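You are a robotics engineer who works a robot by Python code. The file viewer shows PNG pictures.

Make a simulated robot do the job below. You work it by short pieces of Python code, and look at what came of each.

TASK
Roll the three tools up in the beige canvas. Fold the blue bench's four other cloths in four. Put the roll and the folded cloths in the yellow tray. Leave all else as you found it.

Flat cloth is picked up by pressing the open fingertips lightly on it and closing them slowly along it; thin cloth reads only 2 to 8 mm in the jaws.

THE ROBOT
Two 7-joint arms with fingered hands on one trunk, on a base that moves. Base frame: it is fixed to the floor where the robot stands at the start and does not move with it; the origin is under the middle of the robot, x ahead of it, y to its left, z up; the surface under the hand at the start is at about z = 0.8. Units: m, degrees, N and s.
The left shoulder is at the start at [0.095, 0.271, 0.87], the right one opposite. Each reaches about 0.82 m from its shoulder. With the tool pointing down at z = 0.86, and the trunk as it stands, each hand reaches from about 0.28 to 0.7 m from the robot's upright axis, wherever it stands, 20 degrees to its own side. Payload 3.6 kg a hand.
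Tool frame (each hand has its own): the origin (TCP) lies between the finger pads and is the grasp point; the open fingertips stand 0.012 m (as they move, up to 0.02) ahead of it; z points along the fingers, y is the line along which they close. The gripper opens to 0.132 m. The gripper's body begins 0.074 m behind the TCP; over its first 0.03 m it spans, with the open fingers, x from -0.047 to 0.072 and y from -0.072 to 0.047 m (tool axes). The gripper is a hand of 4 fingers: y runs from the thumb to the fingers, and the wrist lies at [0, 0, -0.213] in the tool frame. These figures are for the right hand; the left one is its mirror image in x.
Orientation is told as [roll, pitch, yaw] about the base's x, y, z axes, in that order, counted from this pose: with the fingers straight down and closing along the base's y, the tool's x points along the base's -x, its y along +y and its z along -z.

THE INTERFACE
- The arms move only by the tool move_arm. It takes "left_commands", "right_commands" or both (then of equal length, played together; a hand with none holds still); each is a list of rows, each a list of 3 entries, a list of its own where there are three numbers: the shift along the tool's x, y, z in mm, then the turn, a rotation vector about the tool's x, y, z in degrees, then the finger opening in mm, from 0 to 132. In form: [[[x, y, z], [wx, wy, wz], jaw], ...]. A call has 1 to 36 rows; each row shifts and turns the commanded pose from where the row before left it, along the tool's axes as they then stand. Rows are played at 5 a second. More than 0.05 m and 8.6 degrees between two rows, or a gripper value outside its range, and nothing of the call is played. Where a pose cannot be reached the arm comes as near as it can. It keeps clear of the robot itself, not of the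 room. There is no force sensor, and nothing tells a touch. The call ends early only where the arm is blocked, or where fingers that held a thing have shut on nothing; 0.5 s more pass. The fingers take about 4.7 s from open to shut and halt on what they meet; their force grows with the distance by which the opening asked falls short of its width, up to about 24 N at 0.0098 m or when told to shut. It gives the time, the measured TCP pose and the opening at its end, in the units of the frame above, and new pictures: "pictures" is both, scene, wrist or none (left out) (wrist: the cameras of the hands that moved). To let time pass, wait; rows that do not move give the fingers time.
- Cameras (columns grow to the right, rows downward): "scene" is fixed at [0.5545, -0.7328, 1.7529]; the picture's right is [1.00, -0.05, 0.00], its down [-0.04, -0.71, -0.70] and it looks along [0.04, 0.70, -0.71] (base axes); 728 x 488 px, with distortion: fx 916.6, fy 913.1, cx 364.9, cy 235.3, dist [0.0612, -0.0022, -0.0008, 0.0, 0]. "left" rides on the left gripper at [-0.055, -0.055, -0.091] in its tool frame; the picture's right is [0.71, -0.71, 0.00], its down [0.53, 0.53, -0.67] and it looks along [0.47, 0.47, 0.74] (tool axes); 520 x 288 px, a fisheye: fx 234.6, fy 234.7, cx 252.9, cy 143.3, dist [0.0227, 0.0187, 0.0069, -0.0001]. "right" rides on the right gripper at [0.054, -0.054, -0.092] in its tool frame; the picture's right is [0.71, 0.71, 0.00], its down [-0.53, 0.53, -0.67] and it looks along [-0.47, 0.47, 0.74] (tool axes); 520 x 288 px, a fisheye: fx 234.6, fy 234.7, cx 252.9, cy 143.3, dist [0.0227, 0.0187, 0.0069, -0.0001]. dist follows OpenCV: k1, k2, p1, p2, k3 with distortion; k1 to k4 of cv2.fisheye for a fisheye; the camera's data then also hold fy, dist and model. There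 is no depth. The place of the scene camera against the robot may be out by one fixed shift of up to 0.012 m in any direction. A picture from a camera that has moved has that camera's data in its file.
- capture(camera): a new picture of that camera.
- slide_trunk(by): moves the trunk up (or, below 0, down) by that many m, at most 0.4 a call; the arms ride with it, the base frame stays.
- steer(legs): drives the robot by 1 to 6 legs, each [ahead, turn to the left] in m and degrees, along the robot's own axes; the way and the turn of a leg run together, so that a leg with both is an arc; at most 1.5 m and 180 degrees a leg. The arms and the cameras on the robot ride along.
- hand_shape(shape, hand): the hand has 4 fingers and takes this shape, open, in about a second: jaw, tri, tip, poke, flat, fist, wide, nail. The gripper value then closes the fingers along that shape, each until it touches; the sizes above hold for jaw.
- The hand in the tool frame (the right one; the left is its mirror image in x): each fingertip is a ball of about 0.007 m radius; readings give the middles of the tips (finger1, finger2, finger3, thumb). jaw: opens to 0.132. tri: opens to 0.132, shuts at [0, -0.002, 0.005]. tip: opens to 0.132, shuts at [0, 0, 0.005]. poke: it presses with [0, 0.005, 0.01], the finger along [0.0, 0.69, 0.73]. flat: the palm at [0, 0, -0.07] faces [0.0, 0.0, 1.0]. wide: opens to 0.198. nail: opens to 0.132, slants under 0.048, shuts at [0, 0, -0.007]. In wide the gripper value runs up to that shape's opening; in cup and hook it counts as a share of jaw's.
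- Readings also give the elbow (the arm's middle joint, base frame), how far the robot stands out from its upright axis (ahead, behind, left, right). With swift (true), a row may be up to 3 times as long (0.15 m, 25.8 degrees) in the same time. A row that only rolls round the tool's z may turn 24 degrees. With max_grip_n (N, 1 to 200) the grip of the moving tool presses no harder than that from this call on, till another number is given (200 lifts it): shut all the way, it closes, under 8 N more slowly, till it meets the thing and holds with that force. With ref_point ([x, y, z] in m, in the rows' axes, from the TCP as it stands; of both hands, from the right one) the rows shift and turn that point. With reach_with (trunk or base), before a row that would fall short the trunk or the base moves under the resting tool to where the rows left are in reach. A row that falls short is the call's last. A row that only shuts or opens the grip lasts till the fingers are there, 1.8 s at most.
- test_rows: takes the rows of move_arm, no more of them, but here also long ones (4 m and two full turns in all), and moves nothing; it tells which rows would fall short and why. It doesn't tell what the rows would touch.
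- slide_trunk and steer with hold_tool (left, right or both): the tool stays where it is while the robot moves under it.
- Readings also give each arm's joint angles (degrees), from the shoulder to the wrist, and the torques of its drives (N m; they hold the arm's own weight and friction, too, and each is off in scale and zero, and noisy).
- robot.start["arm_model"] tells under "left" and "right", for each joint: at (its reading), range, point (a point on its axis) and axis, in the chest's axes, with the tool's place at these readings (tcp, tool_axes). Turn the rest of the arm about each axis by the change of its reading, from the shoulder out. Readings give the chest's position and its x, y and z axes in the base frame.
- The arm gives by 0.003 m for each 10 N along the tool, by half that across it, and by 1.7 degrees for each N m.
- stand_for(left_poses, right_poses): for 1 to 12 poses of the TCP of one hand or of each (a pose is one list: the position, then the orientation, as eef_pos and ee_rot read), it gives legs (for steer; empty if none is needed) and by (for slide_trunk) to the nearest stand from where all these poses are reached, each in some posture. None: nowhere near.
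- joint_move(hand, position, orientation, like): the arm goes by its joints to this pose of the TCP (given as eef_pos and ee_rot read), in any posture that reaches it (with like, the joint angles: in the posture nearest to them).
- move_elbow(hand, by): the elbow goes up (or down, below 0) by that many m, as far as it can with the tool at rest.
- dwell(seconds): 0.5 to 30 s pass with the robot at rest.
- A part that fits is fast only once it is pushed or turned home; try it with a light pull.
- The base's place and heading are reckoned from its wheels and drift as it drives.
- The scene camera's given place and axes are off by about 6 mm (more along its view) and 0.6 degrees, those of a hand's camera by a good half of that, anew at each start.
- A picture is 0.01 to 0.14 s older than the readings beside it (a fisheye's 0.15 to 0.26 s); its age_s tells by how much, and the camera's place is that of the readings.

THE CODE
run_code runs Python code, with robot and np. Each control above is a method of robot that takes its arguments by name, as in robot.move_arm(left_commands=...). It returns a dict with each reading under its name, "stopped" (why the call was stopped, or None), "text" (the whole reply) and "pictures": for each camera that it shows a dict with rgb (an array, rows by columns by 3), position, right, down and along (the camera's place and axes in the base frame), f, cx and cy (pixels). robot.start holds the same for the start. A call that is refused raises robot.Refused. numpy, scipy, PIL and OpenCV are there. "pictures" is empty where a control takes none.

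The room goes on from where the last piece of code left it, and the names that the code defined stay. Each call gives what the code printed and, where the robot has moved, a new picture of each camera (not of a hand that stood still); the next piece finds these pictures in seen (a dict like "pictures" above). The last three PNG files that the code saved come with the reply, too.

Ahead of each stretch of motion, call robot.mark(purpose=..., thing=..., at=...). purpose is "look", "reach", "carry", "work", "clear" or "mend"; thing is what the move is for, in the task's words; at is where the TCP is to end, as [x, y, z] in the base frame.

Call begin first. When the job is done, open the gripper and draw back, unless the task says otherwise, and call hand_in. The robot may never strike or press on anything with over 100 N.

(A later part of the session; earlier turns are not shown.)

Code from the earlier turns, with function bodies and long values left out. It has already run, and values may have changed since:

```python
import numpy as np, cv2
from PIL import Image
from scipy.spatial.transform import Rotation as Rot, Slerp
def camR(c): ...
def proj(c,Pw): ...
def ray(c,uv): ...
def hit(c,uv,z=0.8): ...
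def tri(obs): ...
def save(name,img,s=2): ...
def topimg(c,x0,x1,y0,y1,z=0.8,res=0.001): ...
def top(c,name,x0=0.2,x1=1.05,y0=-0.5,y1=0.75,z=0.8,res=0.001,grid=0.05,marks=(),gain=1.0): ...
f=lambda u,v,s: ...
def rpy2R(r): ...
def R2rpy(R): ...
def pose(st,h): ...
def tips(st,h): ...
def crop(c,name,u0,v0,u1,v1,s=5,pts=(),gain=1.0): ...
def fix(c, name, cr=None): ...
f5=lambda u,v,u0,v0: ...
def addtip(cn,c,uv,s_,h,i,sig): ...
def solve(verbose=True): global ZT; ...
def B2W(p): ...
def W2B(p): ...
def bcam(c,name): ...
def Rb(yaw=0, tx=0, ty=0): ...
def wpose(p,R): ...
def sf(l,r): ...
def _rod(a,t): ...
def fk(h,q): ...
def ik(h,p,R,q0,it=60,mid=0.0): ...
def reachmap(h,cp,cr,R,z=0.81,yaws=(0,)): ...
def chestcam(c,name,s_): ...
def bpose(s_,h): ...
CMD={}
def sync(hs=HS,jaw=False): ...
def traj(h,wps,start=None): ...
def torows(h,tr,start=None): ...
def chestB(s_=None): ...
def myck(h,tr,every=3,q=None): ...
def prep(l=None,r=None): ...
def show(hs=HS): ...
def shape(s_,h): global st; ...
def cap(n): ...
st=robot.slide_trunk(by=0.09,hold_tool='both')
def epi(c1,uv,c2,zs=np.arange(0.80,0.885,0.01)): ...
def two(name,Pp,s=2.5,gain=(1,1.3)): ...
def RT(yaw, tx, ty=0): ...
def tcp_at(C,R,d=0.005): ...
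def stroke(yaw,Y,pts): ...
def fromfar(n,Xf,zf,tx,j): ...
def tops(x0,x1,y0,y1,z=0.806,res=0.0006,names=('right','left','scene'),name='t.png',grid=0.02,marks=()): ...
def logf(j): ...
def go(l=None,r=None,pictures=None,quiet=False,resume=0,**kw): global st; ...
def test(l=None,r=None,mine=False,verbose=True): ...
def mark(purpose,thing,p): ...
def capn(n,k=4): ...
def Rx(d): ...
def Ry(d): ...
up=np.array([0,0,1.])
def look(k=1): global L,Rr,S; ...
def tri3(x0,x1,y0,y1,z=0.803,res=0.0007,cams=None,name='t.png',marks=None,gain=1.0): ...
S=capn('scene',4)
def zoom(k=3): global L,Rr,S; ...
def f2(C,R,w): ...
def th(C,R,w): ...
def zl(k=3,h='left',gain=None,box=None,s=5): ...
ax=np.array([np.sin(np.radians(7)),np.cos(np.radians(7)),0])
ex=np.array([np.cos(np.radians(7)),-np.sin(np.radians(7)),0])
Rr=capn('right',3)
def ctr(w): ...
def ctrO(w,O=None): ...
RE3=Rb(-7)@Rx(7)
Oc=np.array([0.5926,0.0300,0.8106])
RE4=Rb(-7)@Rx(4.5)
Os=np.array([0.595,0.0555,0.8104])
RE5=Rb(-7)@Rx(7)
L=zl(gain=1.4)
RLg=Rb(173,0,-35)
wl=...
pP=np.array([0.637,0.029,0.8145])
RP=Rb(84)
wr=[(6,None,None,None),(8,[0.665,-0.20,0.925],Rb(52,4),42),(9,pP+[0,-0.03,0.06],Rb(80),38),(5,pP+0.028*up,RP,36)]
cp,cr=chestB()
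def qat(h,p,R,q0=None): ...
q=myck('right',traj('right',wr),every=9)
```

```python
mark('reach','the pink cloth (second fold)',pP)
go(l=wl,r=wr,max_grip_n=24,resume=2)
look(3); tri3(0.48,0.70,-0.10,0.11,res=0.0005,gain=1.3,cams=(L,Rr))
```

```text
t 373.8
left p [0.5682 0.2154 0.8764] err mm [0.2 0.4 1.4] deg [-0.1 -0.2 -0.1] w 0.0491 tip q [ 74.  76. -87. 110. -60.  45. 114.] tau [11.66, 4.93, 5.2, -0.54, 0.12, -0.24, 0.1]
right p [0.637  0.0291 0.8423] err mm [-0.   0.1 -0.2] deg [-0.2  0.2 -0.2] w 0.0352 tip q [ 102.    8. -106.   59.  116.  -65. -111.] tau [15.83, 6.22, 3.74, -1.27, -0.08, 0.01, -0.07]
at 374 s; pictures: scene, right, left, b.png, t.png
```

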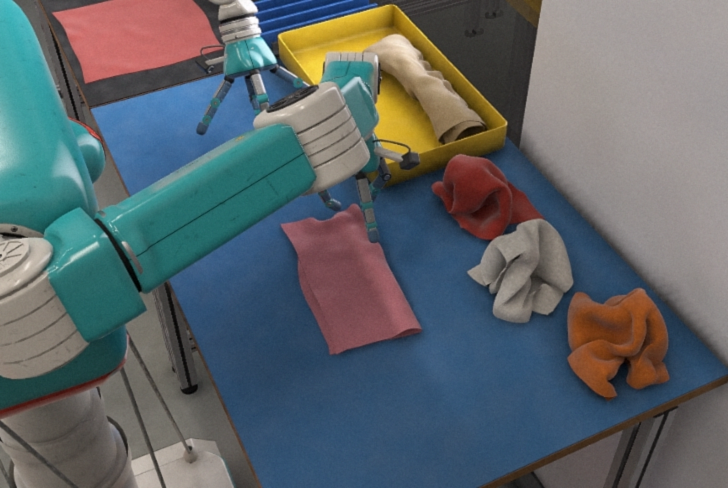

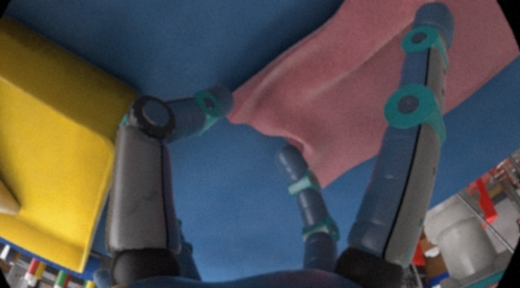

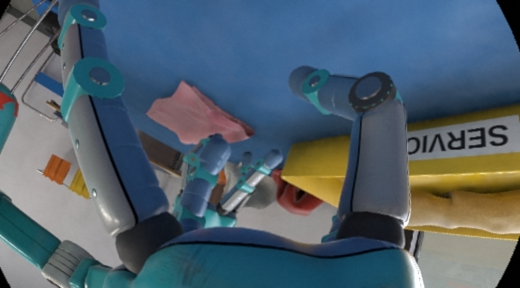

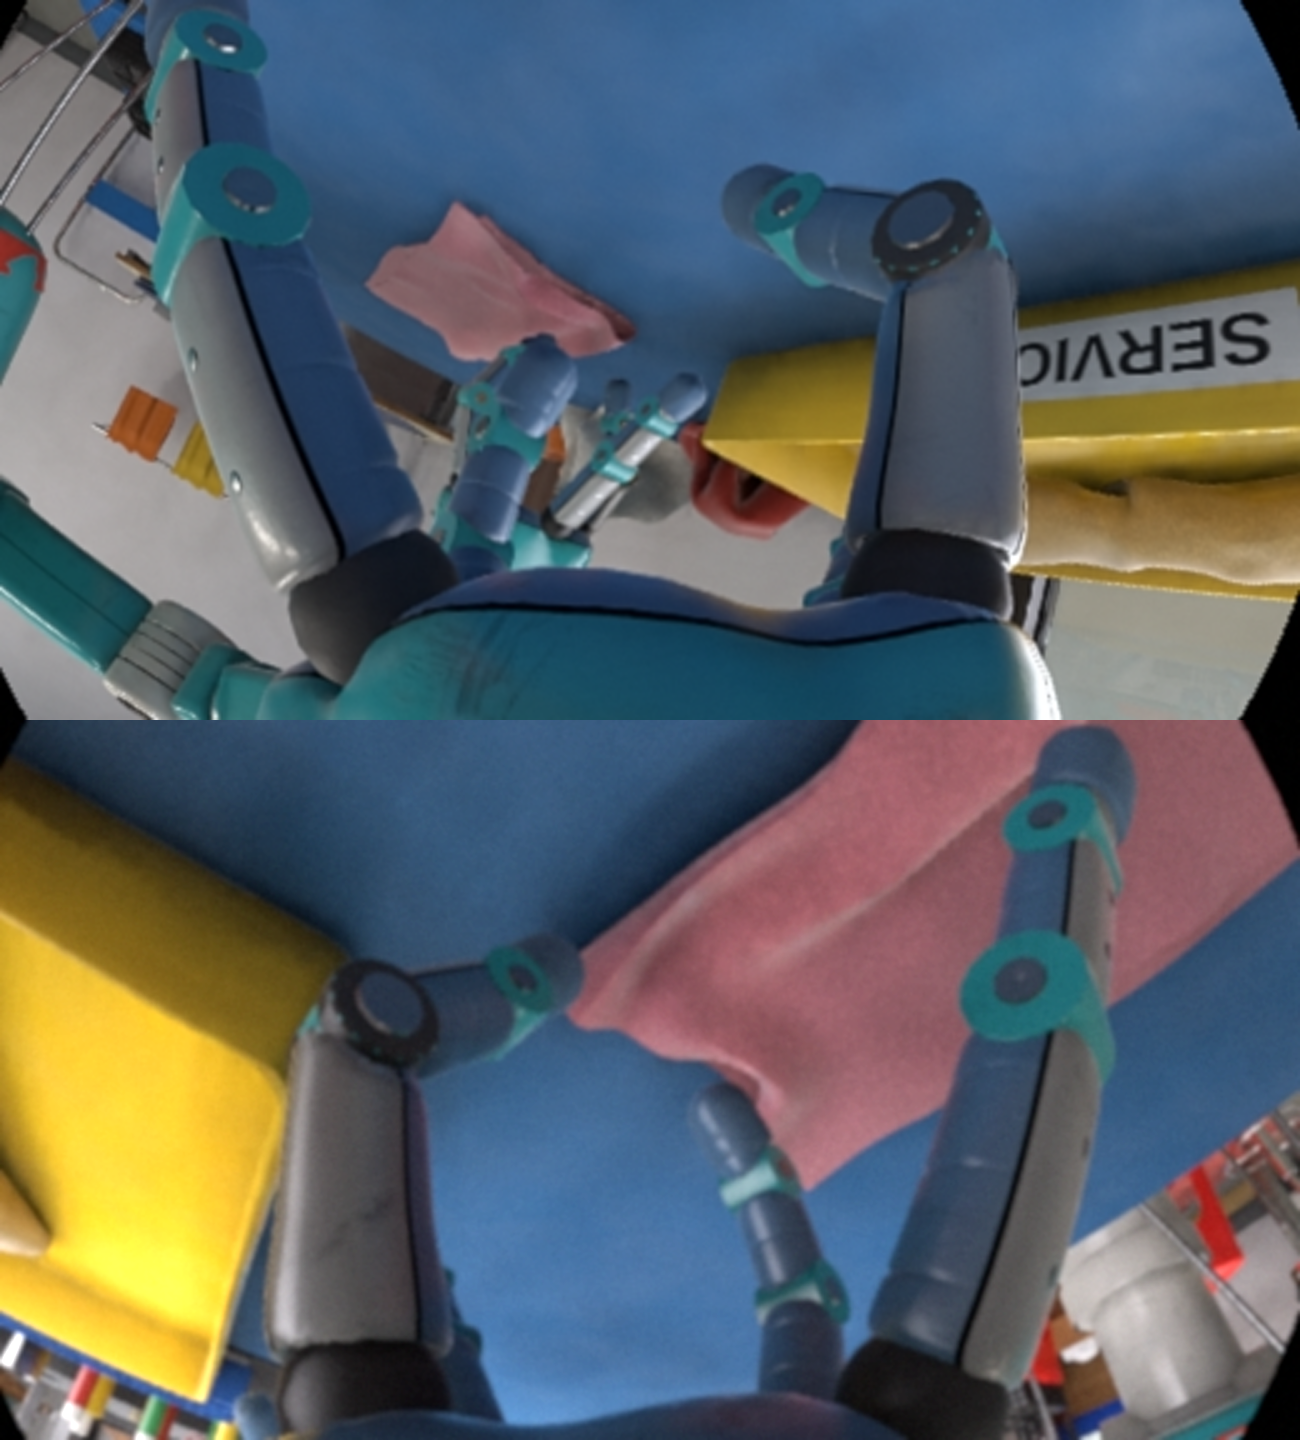

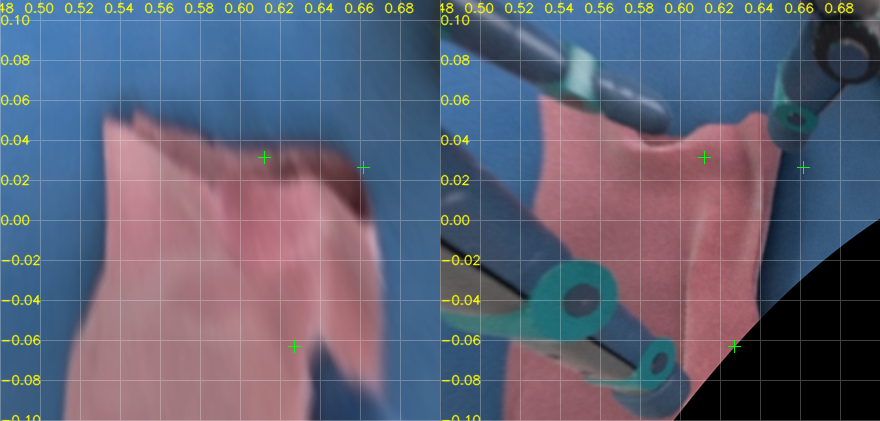

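```python
pP=np.array([0.637,0.024,0.8150]); RP=Rb(84)@Rx(-2)
go(r=[(5,pP,RP,36)])
print(np.round(W2B(tips(st,'right')),4))
go(r=[(10,pP-0.004*ex,RP,14)],max_grip_n=7,resume=2)
print(st['right_fingertips'])
R0_=capn('right',2)
go(r=[(2,pP-0.004*ex-0.001*up,RP,12),(4,None,None,0)],max_grip_n=24,resume=2)
print(st['right_fingertips'])
Rr=capn('right',3)
Image.fromarray(np.hstack([crop(c,None,130,30,390,240,3,gain=1.6) for c in (R0_,Rr)])).save('b.png')
```

```text
t 375.2
right p [0.637  0.0236 0.8158] err mm [ 0.  -0.4  0.8] deg [-0.2 -0.2 -0.2] w 0.0356 tip q [  98.    7. -106.   56.  115.  -65. -113.] tau [14.53, 5.39, 3.09, -1.36, -0.26, -0.1, -0.15]
[[ 0.6274 -0.0687  0.8228]
 [ 0.6121  0.026   0.8117]
 [ 0.6473  0.1166  0.8218]
 [ 0.661   0.0214  0.8086]]
t 378.2
right p [0.6329 0.0245 0.8156] err mm [-0.2  0.   0.6] deg [-0.2 -0.3 -0.2] w 0.0134 tip q [  98.    7. -106.   57.  115.  -64. -112.] tau [15.95, 4.91, 3.89, -1.06, 0.02, -0.02, -0.14]
[[0.0815, -0.0007, 0.0016], [-0.0003, 0.0071, 0.0014], [-0.0859, 0.0001, 0.001], [0.0001, -0.0073, 0.0027]]
t 380.7
right p [0.6331 0.0235 0.8137] err mm [ 0.1 -1.  -0.3] deg [-0.2 -0.3 -0.2] w 0.0092 tip q [  98.    7. -107.   57.  114.  -64. -112.] tau [15.9, 4.85, 4.01, -1.02, 0.03, -0.05, -0.11]
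[[0.0836, -0.0001, 0.0], [-0.0003, 0.0067, 0.0019], [-0.0829, -0.0002, 0.001], [0.0002, -0.0063, 0.0026]]
at 381 s; pictures: scene, right, b.png
```

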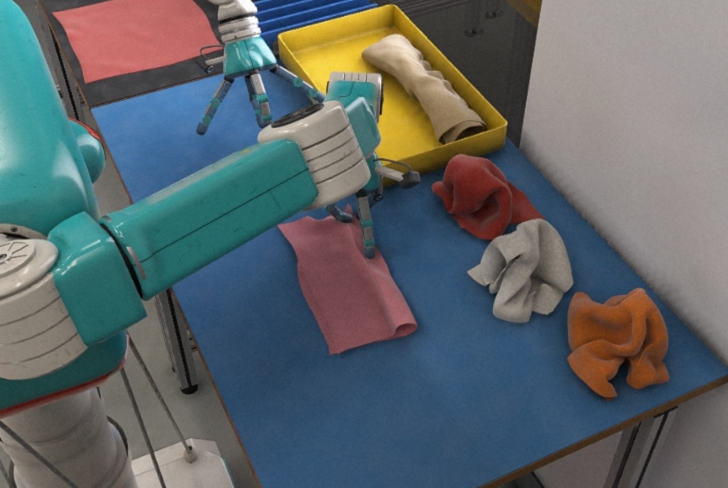

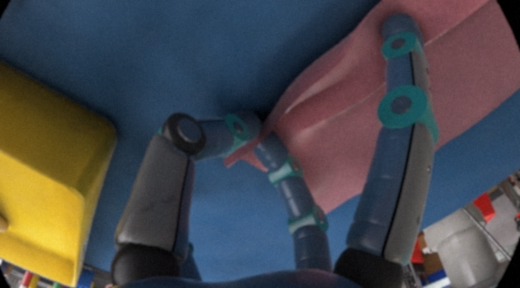

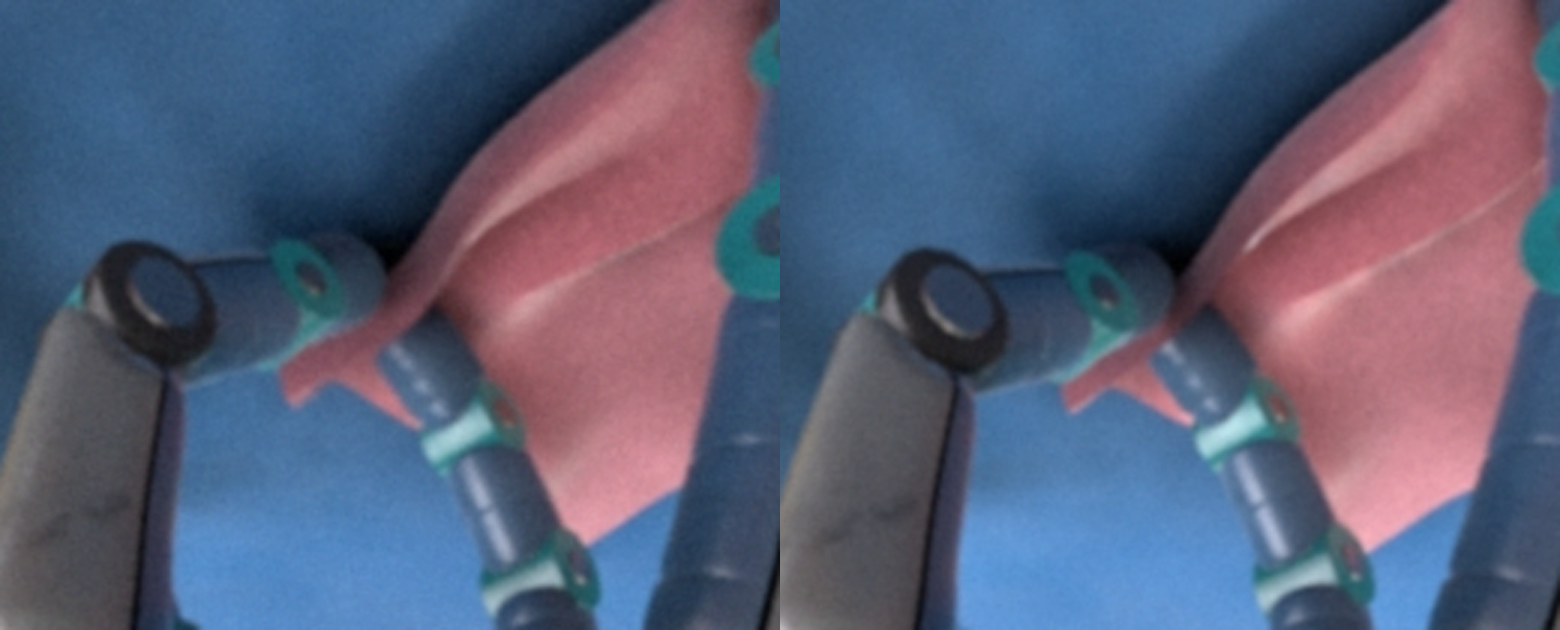

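```python
mark('work','the pink cloth (second fold)',[0.612,0.026,0.893])
go(r=[(4,[0.630,0.024,0.852],Rb(84,0,12),0),(5,[0.612,0.026,0.893],Rb(84,0,30),0)],resume=1)
look(3); crop(S,'a.png',240,130,440,300,6,gain=1.3); crop(L,'t.png',130,50,330,200,7,gain=1.4)
```

```text
t 383.6
right p [0.6118 0.0248 0.8928] err mm [-0.2 -1.2 -0.2] deg [0.1 0.  0. ] w 0.0092 tip q [  96.   32.  -98.   88.  114.  -39. -110.] tau [15.55, 4.48, 5.7, -0.89, 0.02, 0.26, -0.14]
at 384 s; pictures: scene, right, b.png, a.png, t.png
```

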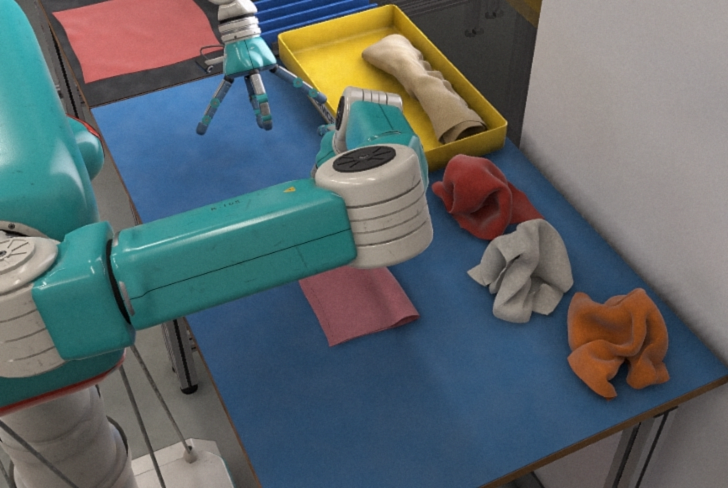

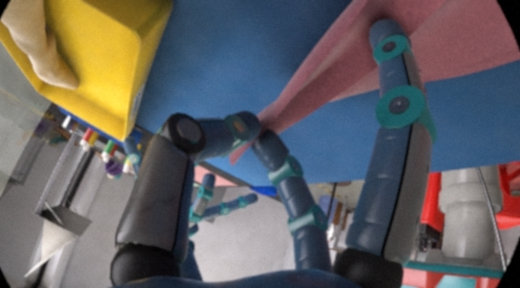

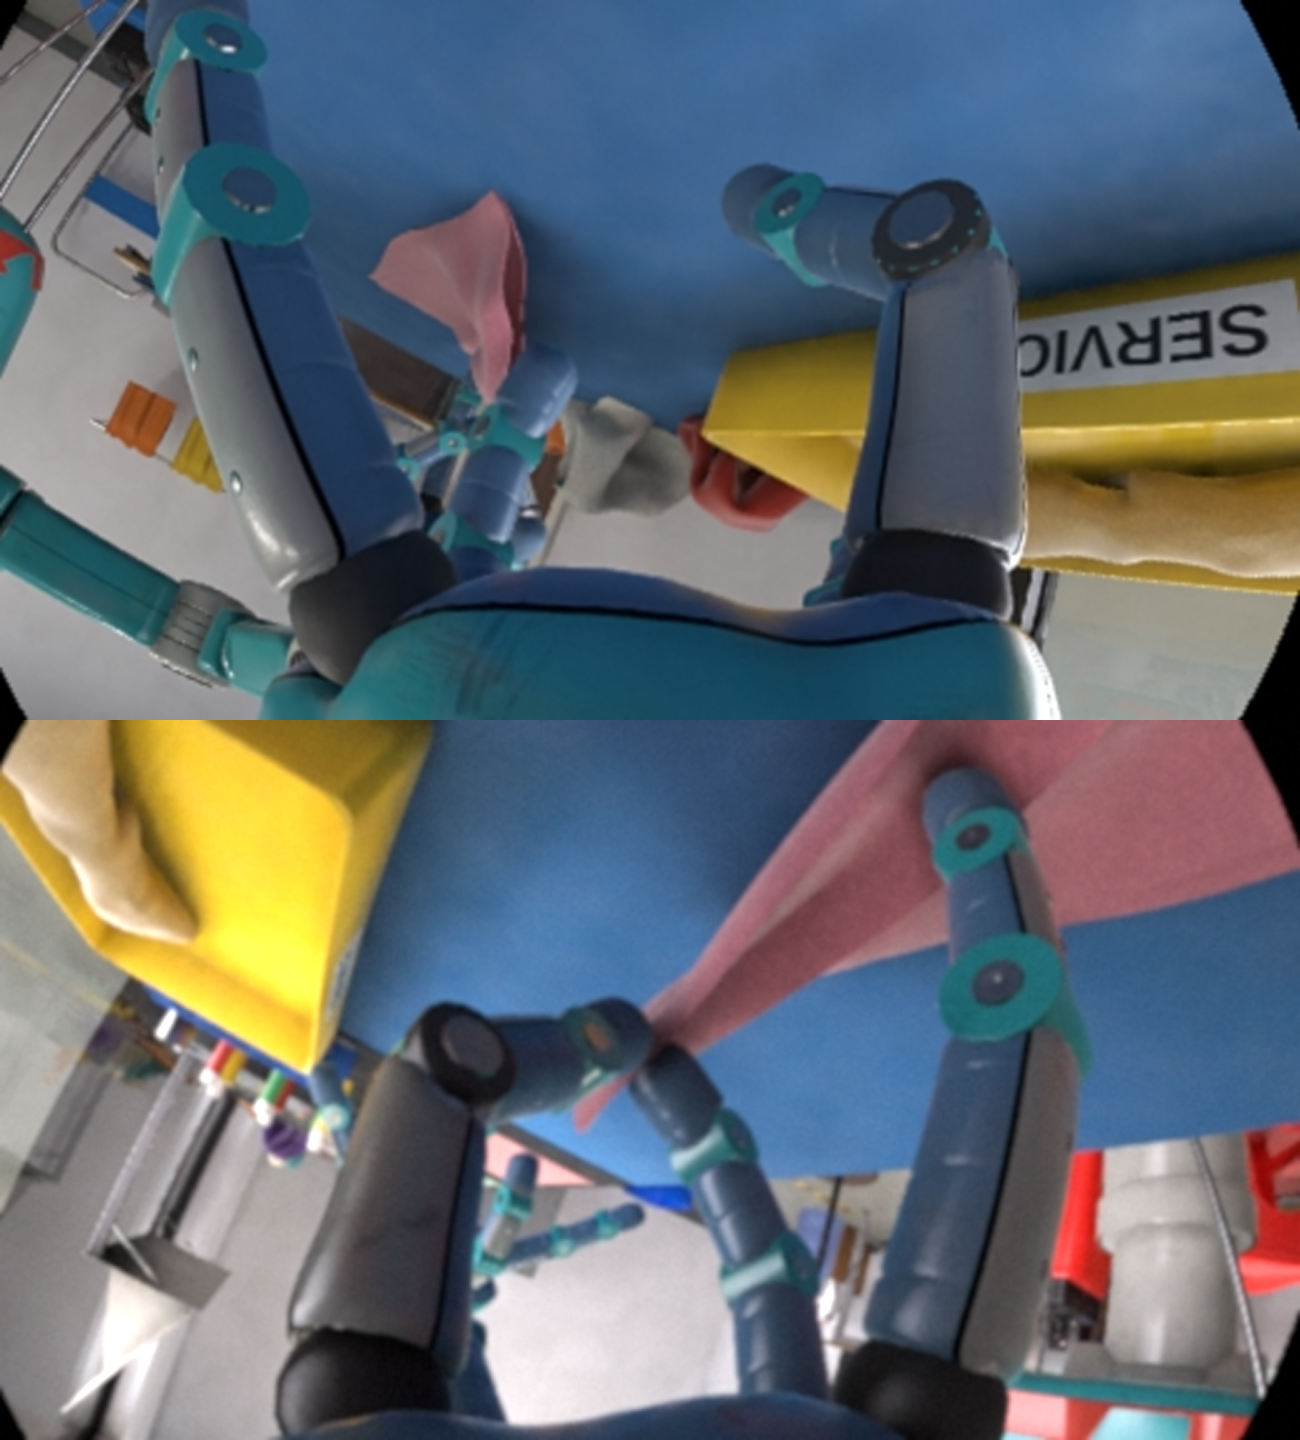

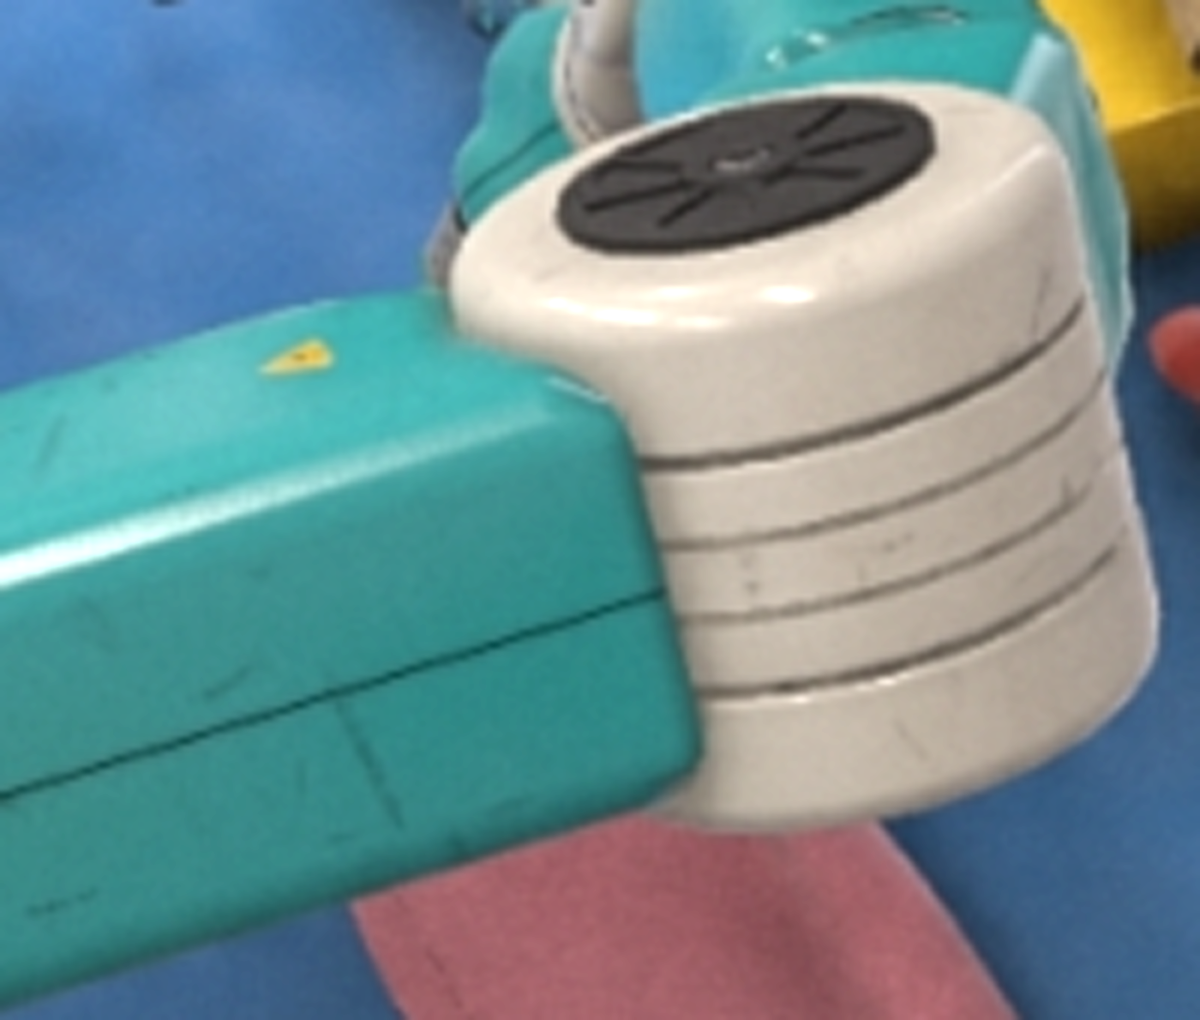

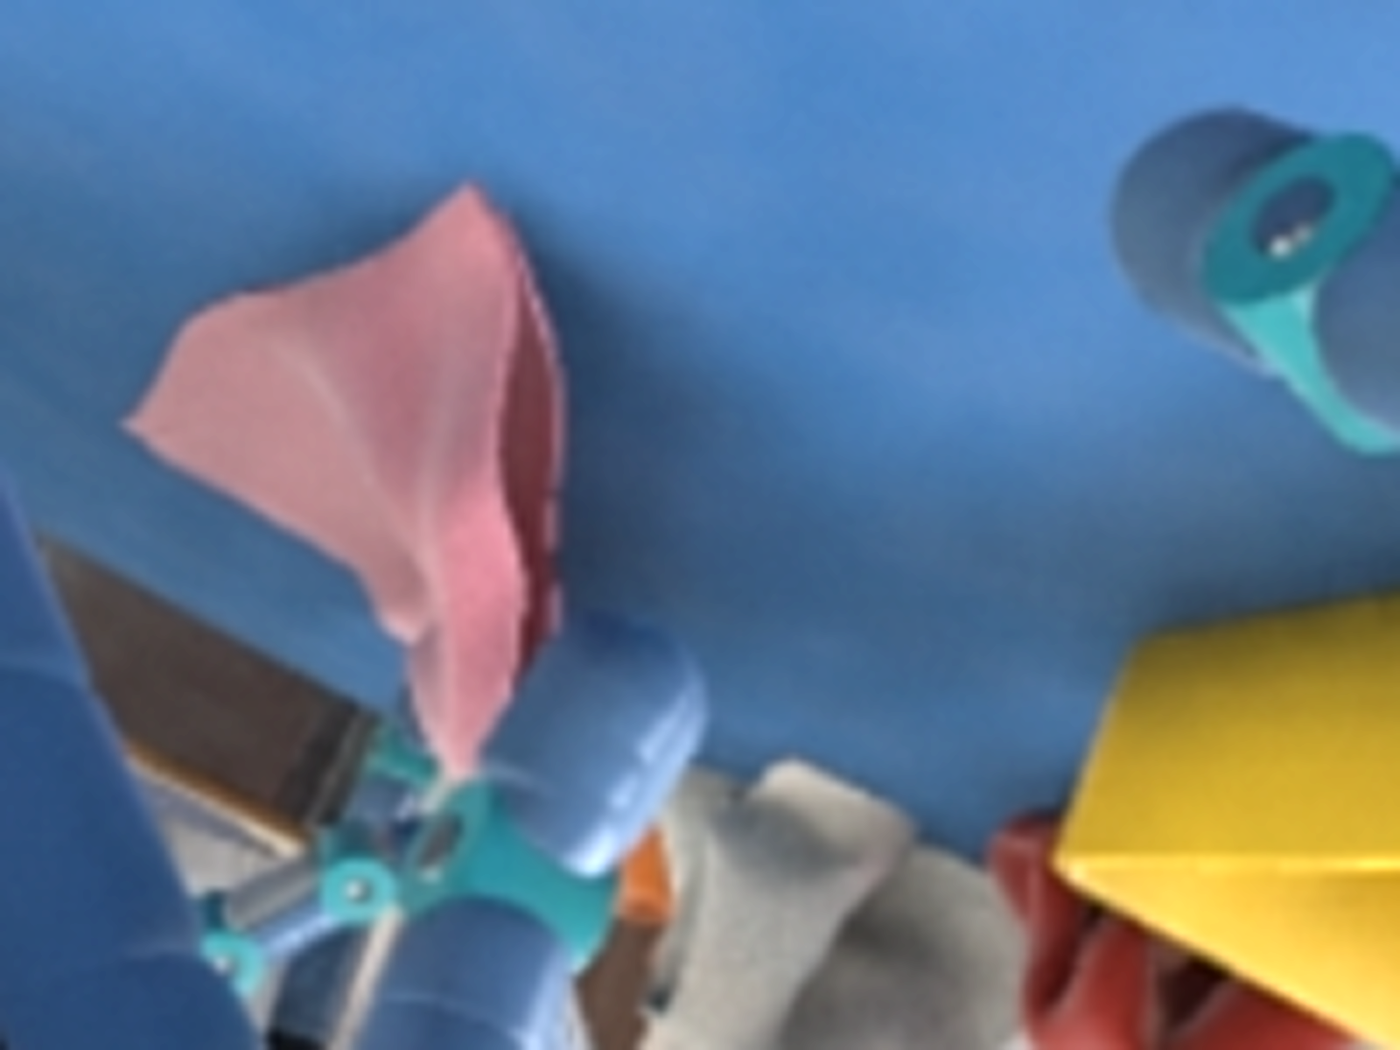

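```python
def planeimg(c,O,U,V,u0,u1,v0,v1,res=0.0005,grid=0.02,marks=(),gain=1.3):
    O,U,V=map(lambda a:np.array(a,float),(O,U,V))
    us=np.arange(u0,u1,res); vs=np.arange(v1,v0,-res); A,B=np.meshgrid(us,vs)
    W=O+A[...,None]*U+B[...,None]*V
    uv=proj(c,W).astype(np.float32)
    im=np.clip(cv2.remap(c['rgb'],uv[...,0],uv[...,1],cv2.INTER_CUBIC).astype(float)*gain,0,255).astype(np.uint8); ov=im.copy()
    px=lambda x,y:(int(round((x-u0)/res)),int(round((v1-y)/res)))
    for x in np.arange(np.ceil(u0/grid)*grid,u1,grid): cv2.line(ov,px(x,v0),px(x,v1),(255,255,255),1)
    for y in np.arange(np.ceil(v0/grid)*grid,v1,grid): cv2.line(ov,px(u0,y),px(u1,y),(255,255,255),1)
    im=cv2.addWeighted(im,0.78,ov,0.22,0)
    for x in np.arange(np.ceil(u0/grid)*grid,u1,grid): cv2.putText(im,'%.2f'%x,(px(x,v1)[0]-16,12),0,0.4,(255,255,0),1,cv2.LINE_AA)
    for y in np.arange(np.ceil(v0/grid)*grid,v1,grid): cv2.putText(im,'%.2f'%y,(0,px(u0,y)[1]+4),0,0.4,(255,255,0),1,cv2.LINE_AA)
    N=np.cross(U,V); P0=np.array(c['position'])
    for m in marks:
        d=np.array(m)-P0; q=P0+d*((O-P0)@N)/(d@N)-O
        cv2.drawMarker(im,px(q@U,q@V),(0,255,0),cv2.MARKER_CROSS,12,1)
    return im
def hitp(c,uv,O,N):
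    r_=ray(c,uv); P0=np.array(c['position']); return P0+r_*((np.array(O)-P0)@np.array(N))/(r_@np.array(N))
print(L['position'])
F=hit(L,(130+470/7,50+185/7),0.802); print('F',F)
Ptop=tri([(L,(130+460/7,50+778/7)),(Rr,(581/2.5,(1130-720)/2.5))]); print(Ptop)
for uv in [(520,270),(500,450),(520,600),(563,400),(555,600)]:
    print(uv,[np.round(hitp(L,(130+uv[0]/7,50+uv[1]/7),[0,y,0],[0,1,0]),3) for y in (0.035,0.05)])
Image.fromarray(planeimg(L,[0,0.045,0],[1,0,0],[0,0,1],0.48,0.70,0.78,0.96,res=0.00025,marks=W2B(tips(st,'right')))).save('t.png')
```

```text
[0.5215 0.3164 0.9194]
F [0.5424 0.0798 0.802 ]
(array([0.5808, 0.1019, 0.8868]), [0.0040250086379492135, 0.004025042697211261])
(520, 270) [array([0.563, 0.035, 0.789]), array([0.56 , 0.05 , 0.796])]
(500, 450) [array([0.575, 0.035, 0.822]), array([0.572, 0.05 , 0.827])]
(520, 600) [array([0.591, 0.035, 0.845]), array([0.587, 0.05 , 0.849])]
(563, 400) [array([0.581, 0.035, 0.807]), array([0.578, 0.05 , 0.813])]
(555, 600) [array([0.596, 0.035, 0.842]), array([0.592, 0.05 , 0.846])]
at 384 s; pictures: t.png
```

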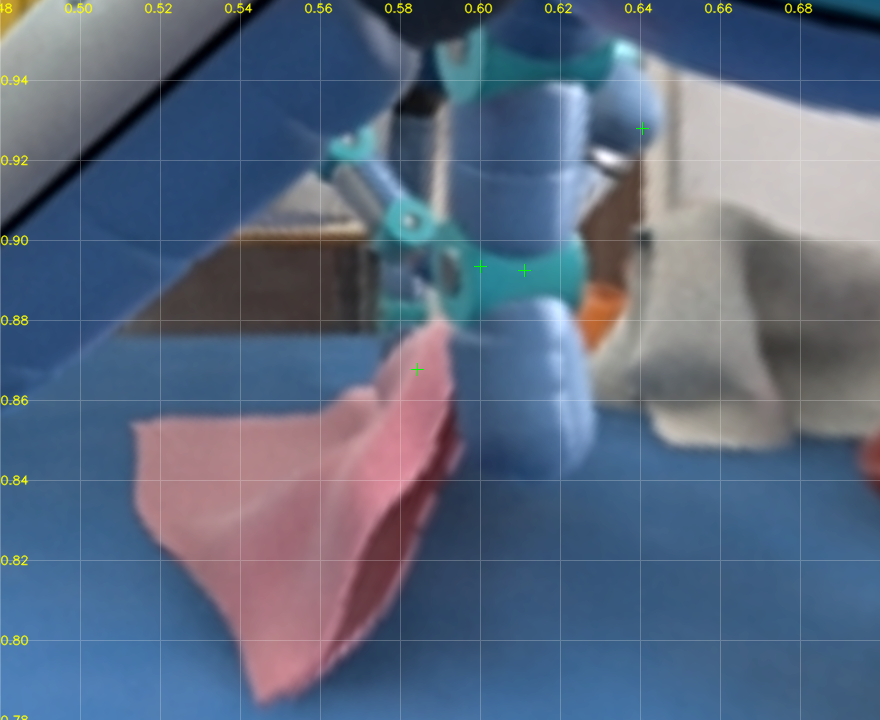

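```python
pL,RLc=bpose(st,'left'); pR,RRc=bpose(st,'right')
def intool(c,h,uv,N,off):
    p,R=bpose(st,h); n=R@np.array(N,float); q=hitp(c,np.array(uv)/2.5,p+n*off,n); return np.round(R.T@(q-p)*1000,1)
print('left w',st['left_gripper_width'],st['left_fingertips'])
for nm,uv in [('knuckle',(922,220)),('distal',(785,203)),('base',(925,570))]: print('thumb',nm,intool(L,'left',uv,[1,0,0],-0.009))
for nm,uv in [('knuckle',(248,188)),('distal',(220,40)),('base',(370,590))]: print('idle',nm,intool(L,'left',uv,[0,1,0],-0.009))
print('right w',st['right_gripper_width'],st['right_fingertips'])
for nm,uv in [('knuckle',(467,1045-720)),('distal',(595,1037-720)),('base',(370,1385-720))]: print('thumb',nm,intool(Rr,'right',uv,[1,0,0],0.009))
for nm,uv in [('knuckle',(997,982-720)),('distal',(972,835-720)),('base',(920,1390-720))]: print('idle',nm,intool(Rr,'right',uv,[0,1,0],-0.009))
```

```text
left w 0.0491 [[-0.0957, -0.0004, -0.0087], [0.0002, 0.0302, 0.0043], [0.0954, -0.0004, -0.0093], [0.0001, -0.0308, 0.0046]]
thumb knuckle [ -9.  -55.4 -37.8]
thumb distal [ -9.  -41.  -15.6]
thumb base [ -9.  -41.  -74.6]
idle knuckle [-65.8  -9.  -43.7]
idle distal [-84.1  -9.  -23.9]
idle base [-38.3  -9.  -75.4]
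right w 0.0092 [[0.0759, 0.0002, 0.0038], [-0.0003, 0.0067, 0.0019], [-0.0762, 0.0003, 0.0049], [0.0, -0.0057, 0.0021]]
thumb knuckle [  9. -38. -35.]
thumb distal [  9.  -18.8 -16. ]
thumb base [  9.  -37.8 -75.2]
idle knuckle [ 59.3  -9.  -43. ]
idle distal [ 70.   -9.  -18.4]
idle base [ 38.3  -9.  -75.7]
at 384 s; pictures: none, as the robot has not moved
```

```python
src='''
def fpts(w):
    # finger polyline (radial, z) in m for opening w mm
    W=[0,49,132]; K=[(38,-35),(55,-38),(64,-43)]; D=[(19,-16),(41,-15.6),(70,-18)]; T=[(6.5,3),(31.5,5),(73,5)]
    f_=lambda A:[np.interp(w,W,[a[i] for a in A]) for i in (0,1)]
    return np.array([(38,-75),f_(K),f_(D),f_(T)])/1000
IDLE=np.array([(38,-75),(66,-44),(84,-24),(96,-9)])/1000; IDLEH=np.array([(38,-75),(59,-43),(70,-18),(76,4)])/1000
def hand_spheres(h,p,R,w,shp='tip',hold=False):
    C=[];Rd=[]
    def seg(a,b,r0,r1=None,n=5):
        for t in np.linspace(0,1,n): C.append(np.array(a)*(1-t)+np.array(b)*t); Rd.append(r0 if r1 is None else r0*(1-t)+r1*t)
    for d in ([0,1],[0,-1],[1,0],[-1,0]):
        P=fpts(w) if (shp=='jaw' or d[0]==0) else (IDLEH if hold else IDLE)
        Q=[[d[0]*a,d[1]*a,z] for a,z in P]
        seg(Q[0],Q[1],0.010); seg(Q[1],Q[2],0.010,0.008,4); seg(Q[2],Q[3],0.008,0.007,4)
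    for a in np.radians(np.arange(0,360,30)):
        for z,r_ in ((-0.086,0.034),(-0.104,0.031)): C.append([r_*np.cos(a),r_*np.sin(a),z]); Rd.append(0.012)
    C.append([0,0,-0.10]); Rd.append(0.028)
    seg([0,0,-0.135],[0,0,-0.165],0.036,None,3); seg([0,0,-0.20],[0,0,-0.225],0.055,None,2)
    sx=-1 if h=='left' else 1
    seg([sx*0.03,-0.03,-0.115],[sx*0.05,-0.05,-0.10],0.008,None,3); C.append([sx*0.058,-0.058,-0.096]); Rd.append(0.019)
    return np.array(p)+np.array(C)@R.T,np.array(Rd)
def gap(A,B):
    d=np.linalg.norm(A[0][:,None]-B[0][None],axis=2)-A[1][:,None]-B[1][None]; return d.min()
def gap_bench(A,z=0.8025): return (A[0][:,2]-A[1]).min()-z
def gap_tray(A):
    C,r=A; best=1
    for lo,hi in (([0.688,0.064,0.80],[0.697,0.458,0.858]),([0.915,0.064,0.80],[0.924,0.458,0.858]),([0.688,0.064,0.80],[0.924,0.074,0.858]),([0.688,0.449,0.80],[0.924,0.458,0.858])):
        d=np.linalg.norm(np.maximum(np.maximum(np.array(lo)-C,C-np.array(hi)),0),axis=1)-r; best=min(best,d.min())
    return best
def Rdir(d,roll):
    # tool z along d; at roll 0 the closing axis y is horizontal (z x up), positive roll about z
    z=np.array(d,float); z/=np.linalg.norm(z); y=np.cross([0,0,1.],z); y/=np.linalg.norm(y); x=np.cross(y,z)
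    return np.array([x,y,z]).T@Rot.from_euler('z',roll,degrees=True).as_matrix()
def dvec(head,pitch): return np.array([np.cos(np.radians(pitch))*np.cos(np.radians(head)),np.cos(np.radians(pitch))*np.sin(np.radians(head)),-np.sin(np.radians(pitch))])
'''
open('lib10.py','w').write(src); exec(src)
# edge line (mid layer): P grip -> F
edge=np.array([[0.606,0.040,0.893],[0.590,0.050,0.848],[0.573,0.058,0.822],[0.544,0.078,0.803]])
sl=np.concatenate([[0],np.cumsum(np.linalg.norm(np.diff(edge,axis=0),axis=1))]); print(sl)
res_=[]
for s_ in (0.045,0.055,0.065):
  E=np.array([np.interp(s_,sl,edge[:,i]) for i in range(3)])
  for shp in ('jaw','tip'):
    best=[]
    for rt in (30,40,50):
      for ry in (64,84,104):
        A=hand_spheres('right',pR,Rb(ry,0,rt),0,'tip',True)
        for hd in (-110,-97,-85):
          for pt in (25,35,45):
            d=dvec(hd,pt); T=E+d*0.018-d*0.005
            for roll in range(-180,180,15):
                R=Rdir(d,roll)
                B=hand_spheres('left',T,R,34,shp)
                g=min(gap(A,B),gap_bench(B),gap_tray(B))
                # angle between closing axis and sheet normal
                e=np.array([0.4,-0.3,0.87]); n=np.cross(e,d); n/=np.linalg.norm(n)
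                ang=np.degrees(np.arccos(abs(R[:,1]@n)))
                if (shp=='jaw' and abs(ang-45)<12) or (shp=='tip' and ang<50): best.append((round(g*1000,1),rt,ry,hd,pt,roll,round(ang)))
    best.sort(reverse=True); print(s_,shp,np.round(E,3),best[:6])
```

```text
[0.     0.0488 0.0809 0.1209]
0.045 jaw [0.591 0.049 0.852] [(np.float64(14.9), 30, 64, -85, 35, 30, 52), (np.float64(14.9), 30, 64, -85, 35, -150, 52), (np.float64(14.2), 40, 64, -85, 35, 30, 52), (np.float64(14.2), 40, 64, -85, 35, -150, 52), (np.float64(13.7), 50, 64, -85, 35, 30, 52), (np.float64(13.7), 50, 64, -85, 35, -150, 52)]
0.045 tip [0.591 0.049 0.852] [(np.float64(13.2), 50, 64, -110, 35, 105, 44), (np.float64(11.8), 50, 104, -110, 35, 105, 44), (np.float64(11.8), 50, 104, -110, 35, -75, 44), (np.float64(11.7), 50, 104, -97, 35, 105, 48), (np.float64(11.7), 50, 104, -97, 35, -75, 48), (np.float64(11.2), 50, 64, -97, 35, 105, 48)]
0.055 jaw [0.587 0.052 0.843] [(np.float64(6.6), 50, 104, -85, 45, 120, 36), (np.float64(6.6), 50, 104, -85, 45, 30, 54), (np.float64(6.6), 50, 104, -85, 45, -150, 54), (np.float64(6.6), 50, 104, -85, 35, 30, 52), (np.float64(6.6), 50, 104, -85, 35, -150, 52), (np.float64(6.6), 50, 104, -97, 35, 30, 57)]
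0.055 tip [0.587 0.052 0.843] [(np.float64(4.9), 50, 104, -97, 45, 105, 46), (np.float64(4.9), 50, 104, -97, 45, -75, 46), (np.float64(4.9), 50, 104, -110, 45, 105, 41), (np.float64(4.9), 50, 104, -110, 45, -75, 41), (np.float64(4.9), 50, 84, -97, 45, 105, 46), (np.float64(4.9), 50, 84, -110, 45, 105, 41)]
0.065 jaw [0.581 0.054 0.835] [(np.float64(-1.5), 50, 104, -85, 45, 120, 36), (np.float64(-1.5), 50, 104, -85, 45, 30, 54), (np.float64(-1.5), 50, 104, -85, 45, -150, 54), (np.float64(-1.5), 50, 104, -85, 35, 30, 52), (np.float64(-1.5), 50, 104, -85, 35, -150, 52), (np.float64(-1.5), 50, 104, -97, 35, 30, 57)]
0.065 tip [0.581 0.054 0.835] [(np.float64(-3.2), 50, 104, -97, 45, 105, 46), (np.float64(-3.2), 50, 104, -97, 45, -75, 46), (np.float64(-3.2), 50, 104, -110, 45, 105, 41), (np.float64(-3.2), 50, 104, -110, 45, -75, 41), (np.float64(-3.2), 50, 84, -97, 45, 105, 46), (np.float64(-3.2), 50, 84, -110, 45, 105, 41)]
at 384 s; pictures: none, as the robot has not moved
```

```python
E=np.array([0.590,0.050,0.849])
for (rt,ry) in [(30,84),(30,66),(38,70),(45,84)]:
    A=hand_spheres('right',pR,Rb(ry,0,rt),0,'tip',True)
    for hd,pt,roll in [(-88,35,-150),(-88,35,-158),(-88,30,-158),(-95,35,-158),(-88,35,120),(-88,38,112)]:
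        d=dvec(hd,pt); R=Rdir(d,roll); T=E+d*0.014
        gs=[]
        for back,w_ in ((0.06,44),(0.03,44),(0,44),(0,0)):
            B=hand_spheres('left',T-d*back,R,w_,'jaw'); gs.append((gap(A,B),gap_bench(B),gap_tray(B)))
        print(rt,ry,hd,pt,roll,np.round(np.min(gs,0)*1000,1),qat('left',T,R) if (rt,ry)==(30,84) else '', np.round(np.degrees(Rot.from_matrix(RLc.T@R).as_rotvec())))
```

```text
30 84 -88 35 -150 [ 0.1  8.2 10.9] (array([ 56.,  48., -69.,  98., -70.,  35.,   8.]), np.float64(0.0)) [ -9.  22. 110.]
30 84 -88 35 -158 [-0.7  6.7  9.1] (array([ 56.,  48., -70.,  98., -70.,  35.,  16.]), np.float64(0.0)) [-10.  21. 102.]
30 84 -88 30 -158 [3.9 5.6 6.9] (array([ 51.,  47., -65.,  97., -66.,  35.,   8.]), np.float64(0.0)) [-13.  26. 102.]
30 84 -95 35 -158 [-3.2  6.7  0.3] (array([ 55.,  45., -66.,  93., -65.,  44.,   6.]), np.float64(0.0)) [-15.  18. 107.]
30 84 -88 35 120 [ 0.1  8.2 48.9] (array([ 63.,  50., -79.,  99., -61.,  29.,  92.]), np.float64(0.0)) [-18.   8.  21.]
30 84 -88 38 112 [-2.6  6.8 43.6] (array([ 67.,  50., -83.,  99., -63.,  28., 105.]), np.float64(0.0)) [-16.   6.  13.]
30 66 -88 35 -150 [ 3.5  8.2 10.9]  [ -9.  22. 110.]
30 66 -88 35 -158 [7.9 6.7 9.1]  [-10.  21. 102.]
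30 66 -88 30 -158 [13.5  5.6  6.9]  [-13.  26. 102.]
30 66 -95 35 -158 [2.  6.7 0.3]  [-15.  18. 107.]
30 66 -88 35 120 [ 3.5  8.2 48.9]  [-18.   8.  21.]
30 66 -88 38 112 [ 3.7  6.8 43.6]  [-16.   6.  13.]
38 70 -88 35 -150 [ 9.2  8.2 10.9]  [ -9.  22. 110.]
38 70 -88 35 -158 [12.6  6.7  9.1]  [-10.  21. 102.]
38 70 -88 30 -158 [15.2  5.6  6.9]  [-13.  26. 102.]
38 70 -95 35 -158 [11.5  6.7  0.3]  [-15.  18. 107.]
38 70 -88 35 120 [ 9.2  8.2 48.9]  [-18.   8.  21.]
38 70 -88 38 112 [10.9  6.8 43.6]  [-16.   6.  13.]
45 84 -88 35 -150 [12.8  8.2 10.9]  [ -9.  22. 110.]
45 84 -88 35 -158 [13.9  6.7  9.1]  [-10.  21. 102.]
45 84 -88 30 -158 [15.3  5.6  6.9]  [-13.  26. 102.]
45 84 -95 35 -158 [14.3  6.7  0.3]  [-15.  18. 107.]
45 84 -88 35 120 [12.8  8.2 48.9]  [-18.   8.  21.]
45 84 -88 38 112 [12.9  6.8 43.6]  [-16.   6.  13.]
at 384 s; pictures: none, as the robot has not moved
```

```python
d=dvec(-88,36); RG=Rdir(d,116); E=np.array([0.590,0.052,0.855]); T=E+d*0.014
mark('reach','the pink cloth (second fold)',T)
shape('jaw','left')
wl=[(16,T-d*0.085+0.004*up,RG,48)]
wr=[(8,[0.612,0.024,0.899],Rb(72,0,40),0)]
t_=test(l=wl,r=wr); assert 'every row is in reach' in t_
tl=traj('left',wl); A=hand_spheres('right',[0.612,0.024,0.899],Rb(72,0,40),0,'tip',True)
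print([np.round([gap(A,hand_spheres('left',p,R,j,'jaw')),gap_bench(hand_spheres('left',p,R,j,'jaw')),gap_tray(hand_spheres('left',p,R,j,'jaw'))],3) for p,R,j in tl[::5]])
go(l=wl,r=wr,resume=1)
look(3)
```

```text
left jaw 0.1318 [[-0.0741, 0.0006, 0.0052], [-0.0005, 0.0712, 0.0061], [0.0732, 0.0005, 0.0053], [0.0007, -0.0728, 0.0067]]
left rows 16 max step 8.8 mm 1.8 deg
right rows 16 max step 1.0 mm 2.2 deg
every row is in reach
left fingertips at the last pose, as now bent (base frame): [[0.437, 0.308, 0.872], [0.493, 0.27, 0.95], [0.573, 0.327, 0.925], [0.519, 0.365, 0.846]]
right fingertips at the last pose, as now bent (base frame): [[0.556, 0.193, 0.85], [0.552, 0.251, 0.899], [0.558, 0.314, 0.943], [0.563, 0.254, 0.896]]
[array([0.094, 0.022, 0.046]), array([0.079, 0.034, 0.059]), array([0.045, 0.05 , 0.071]), array([0.023, 0.066, 0.072])]
t 388.3
left p [0.5879 0.1094 0.9021] err mm [-0.1  0.   1.4] deg [-0.  -0.2 -0.1] w 0.0458 jaw q [ 65.  64. -76. 106. -52.  35.  92.] tau [12.56, 5.42, 5.94, 0.18, 0.28, -0.3, 0.05]
right p [0.6117 0.0236 0.8987] err mm [-0.3 -0.4 -0.3] deg [-0.2  0.   0.1] w 0.0092 tip q [  91.   37.  -95.   92.  117.  -32. -105.] tau [15.45, 4.59, 5.94, 0.48, 0.08, 0.37, -0.13]
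at 388 s; pictures: scene, right, left, b.png
```

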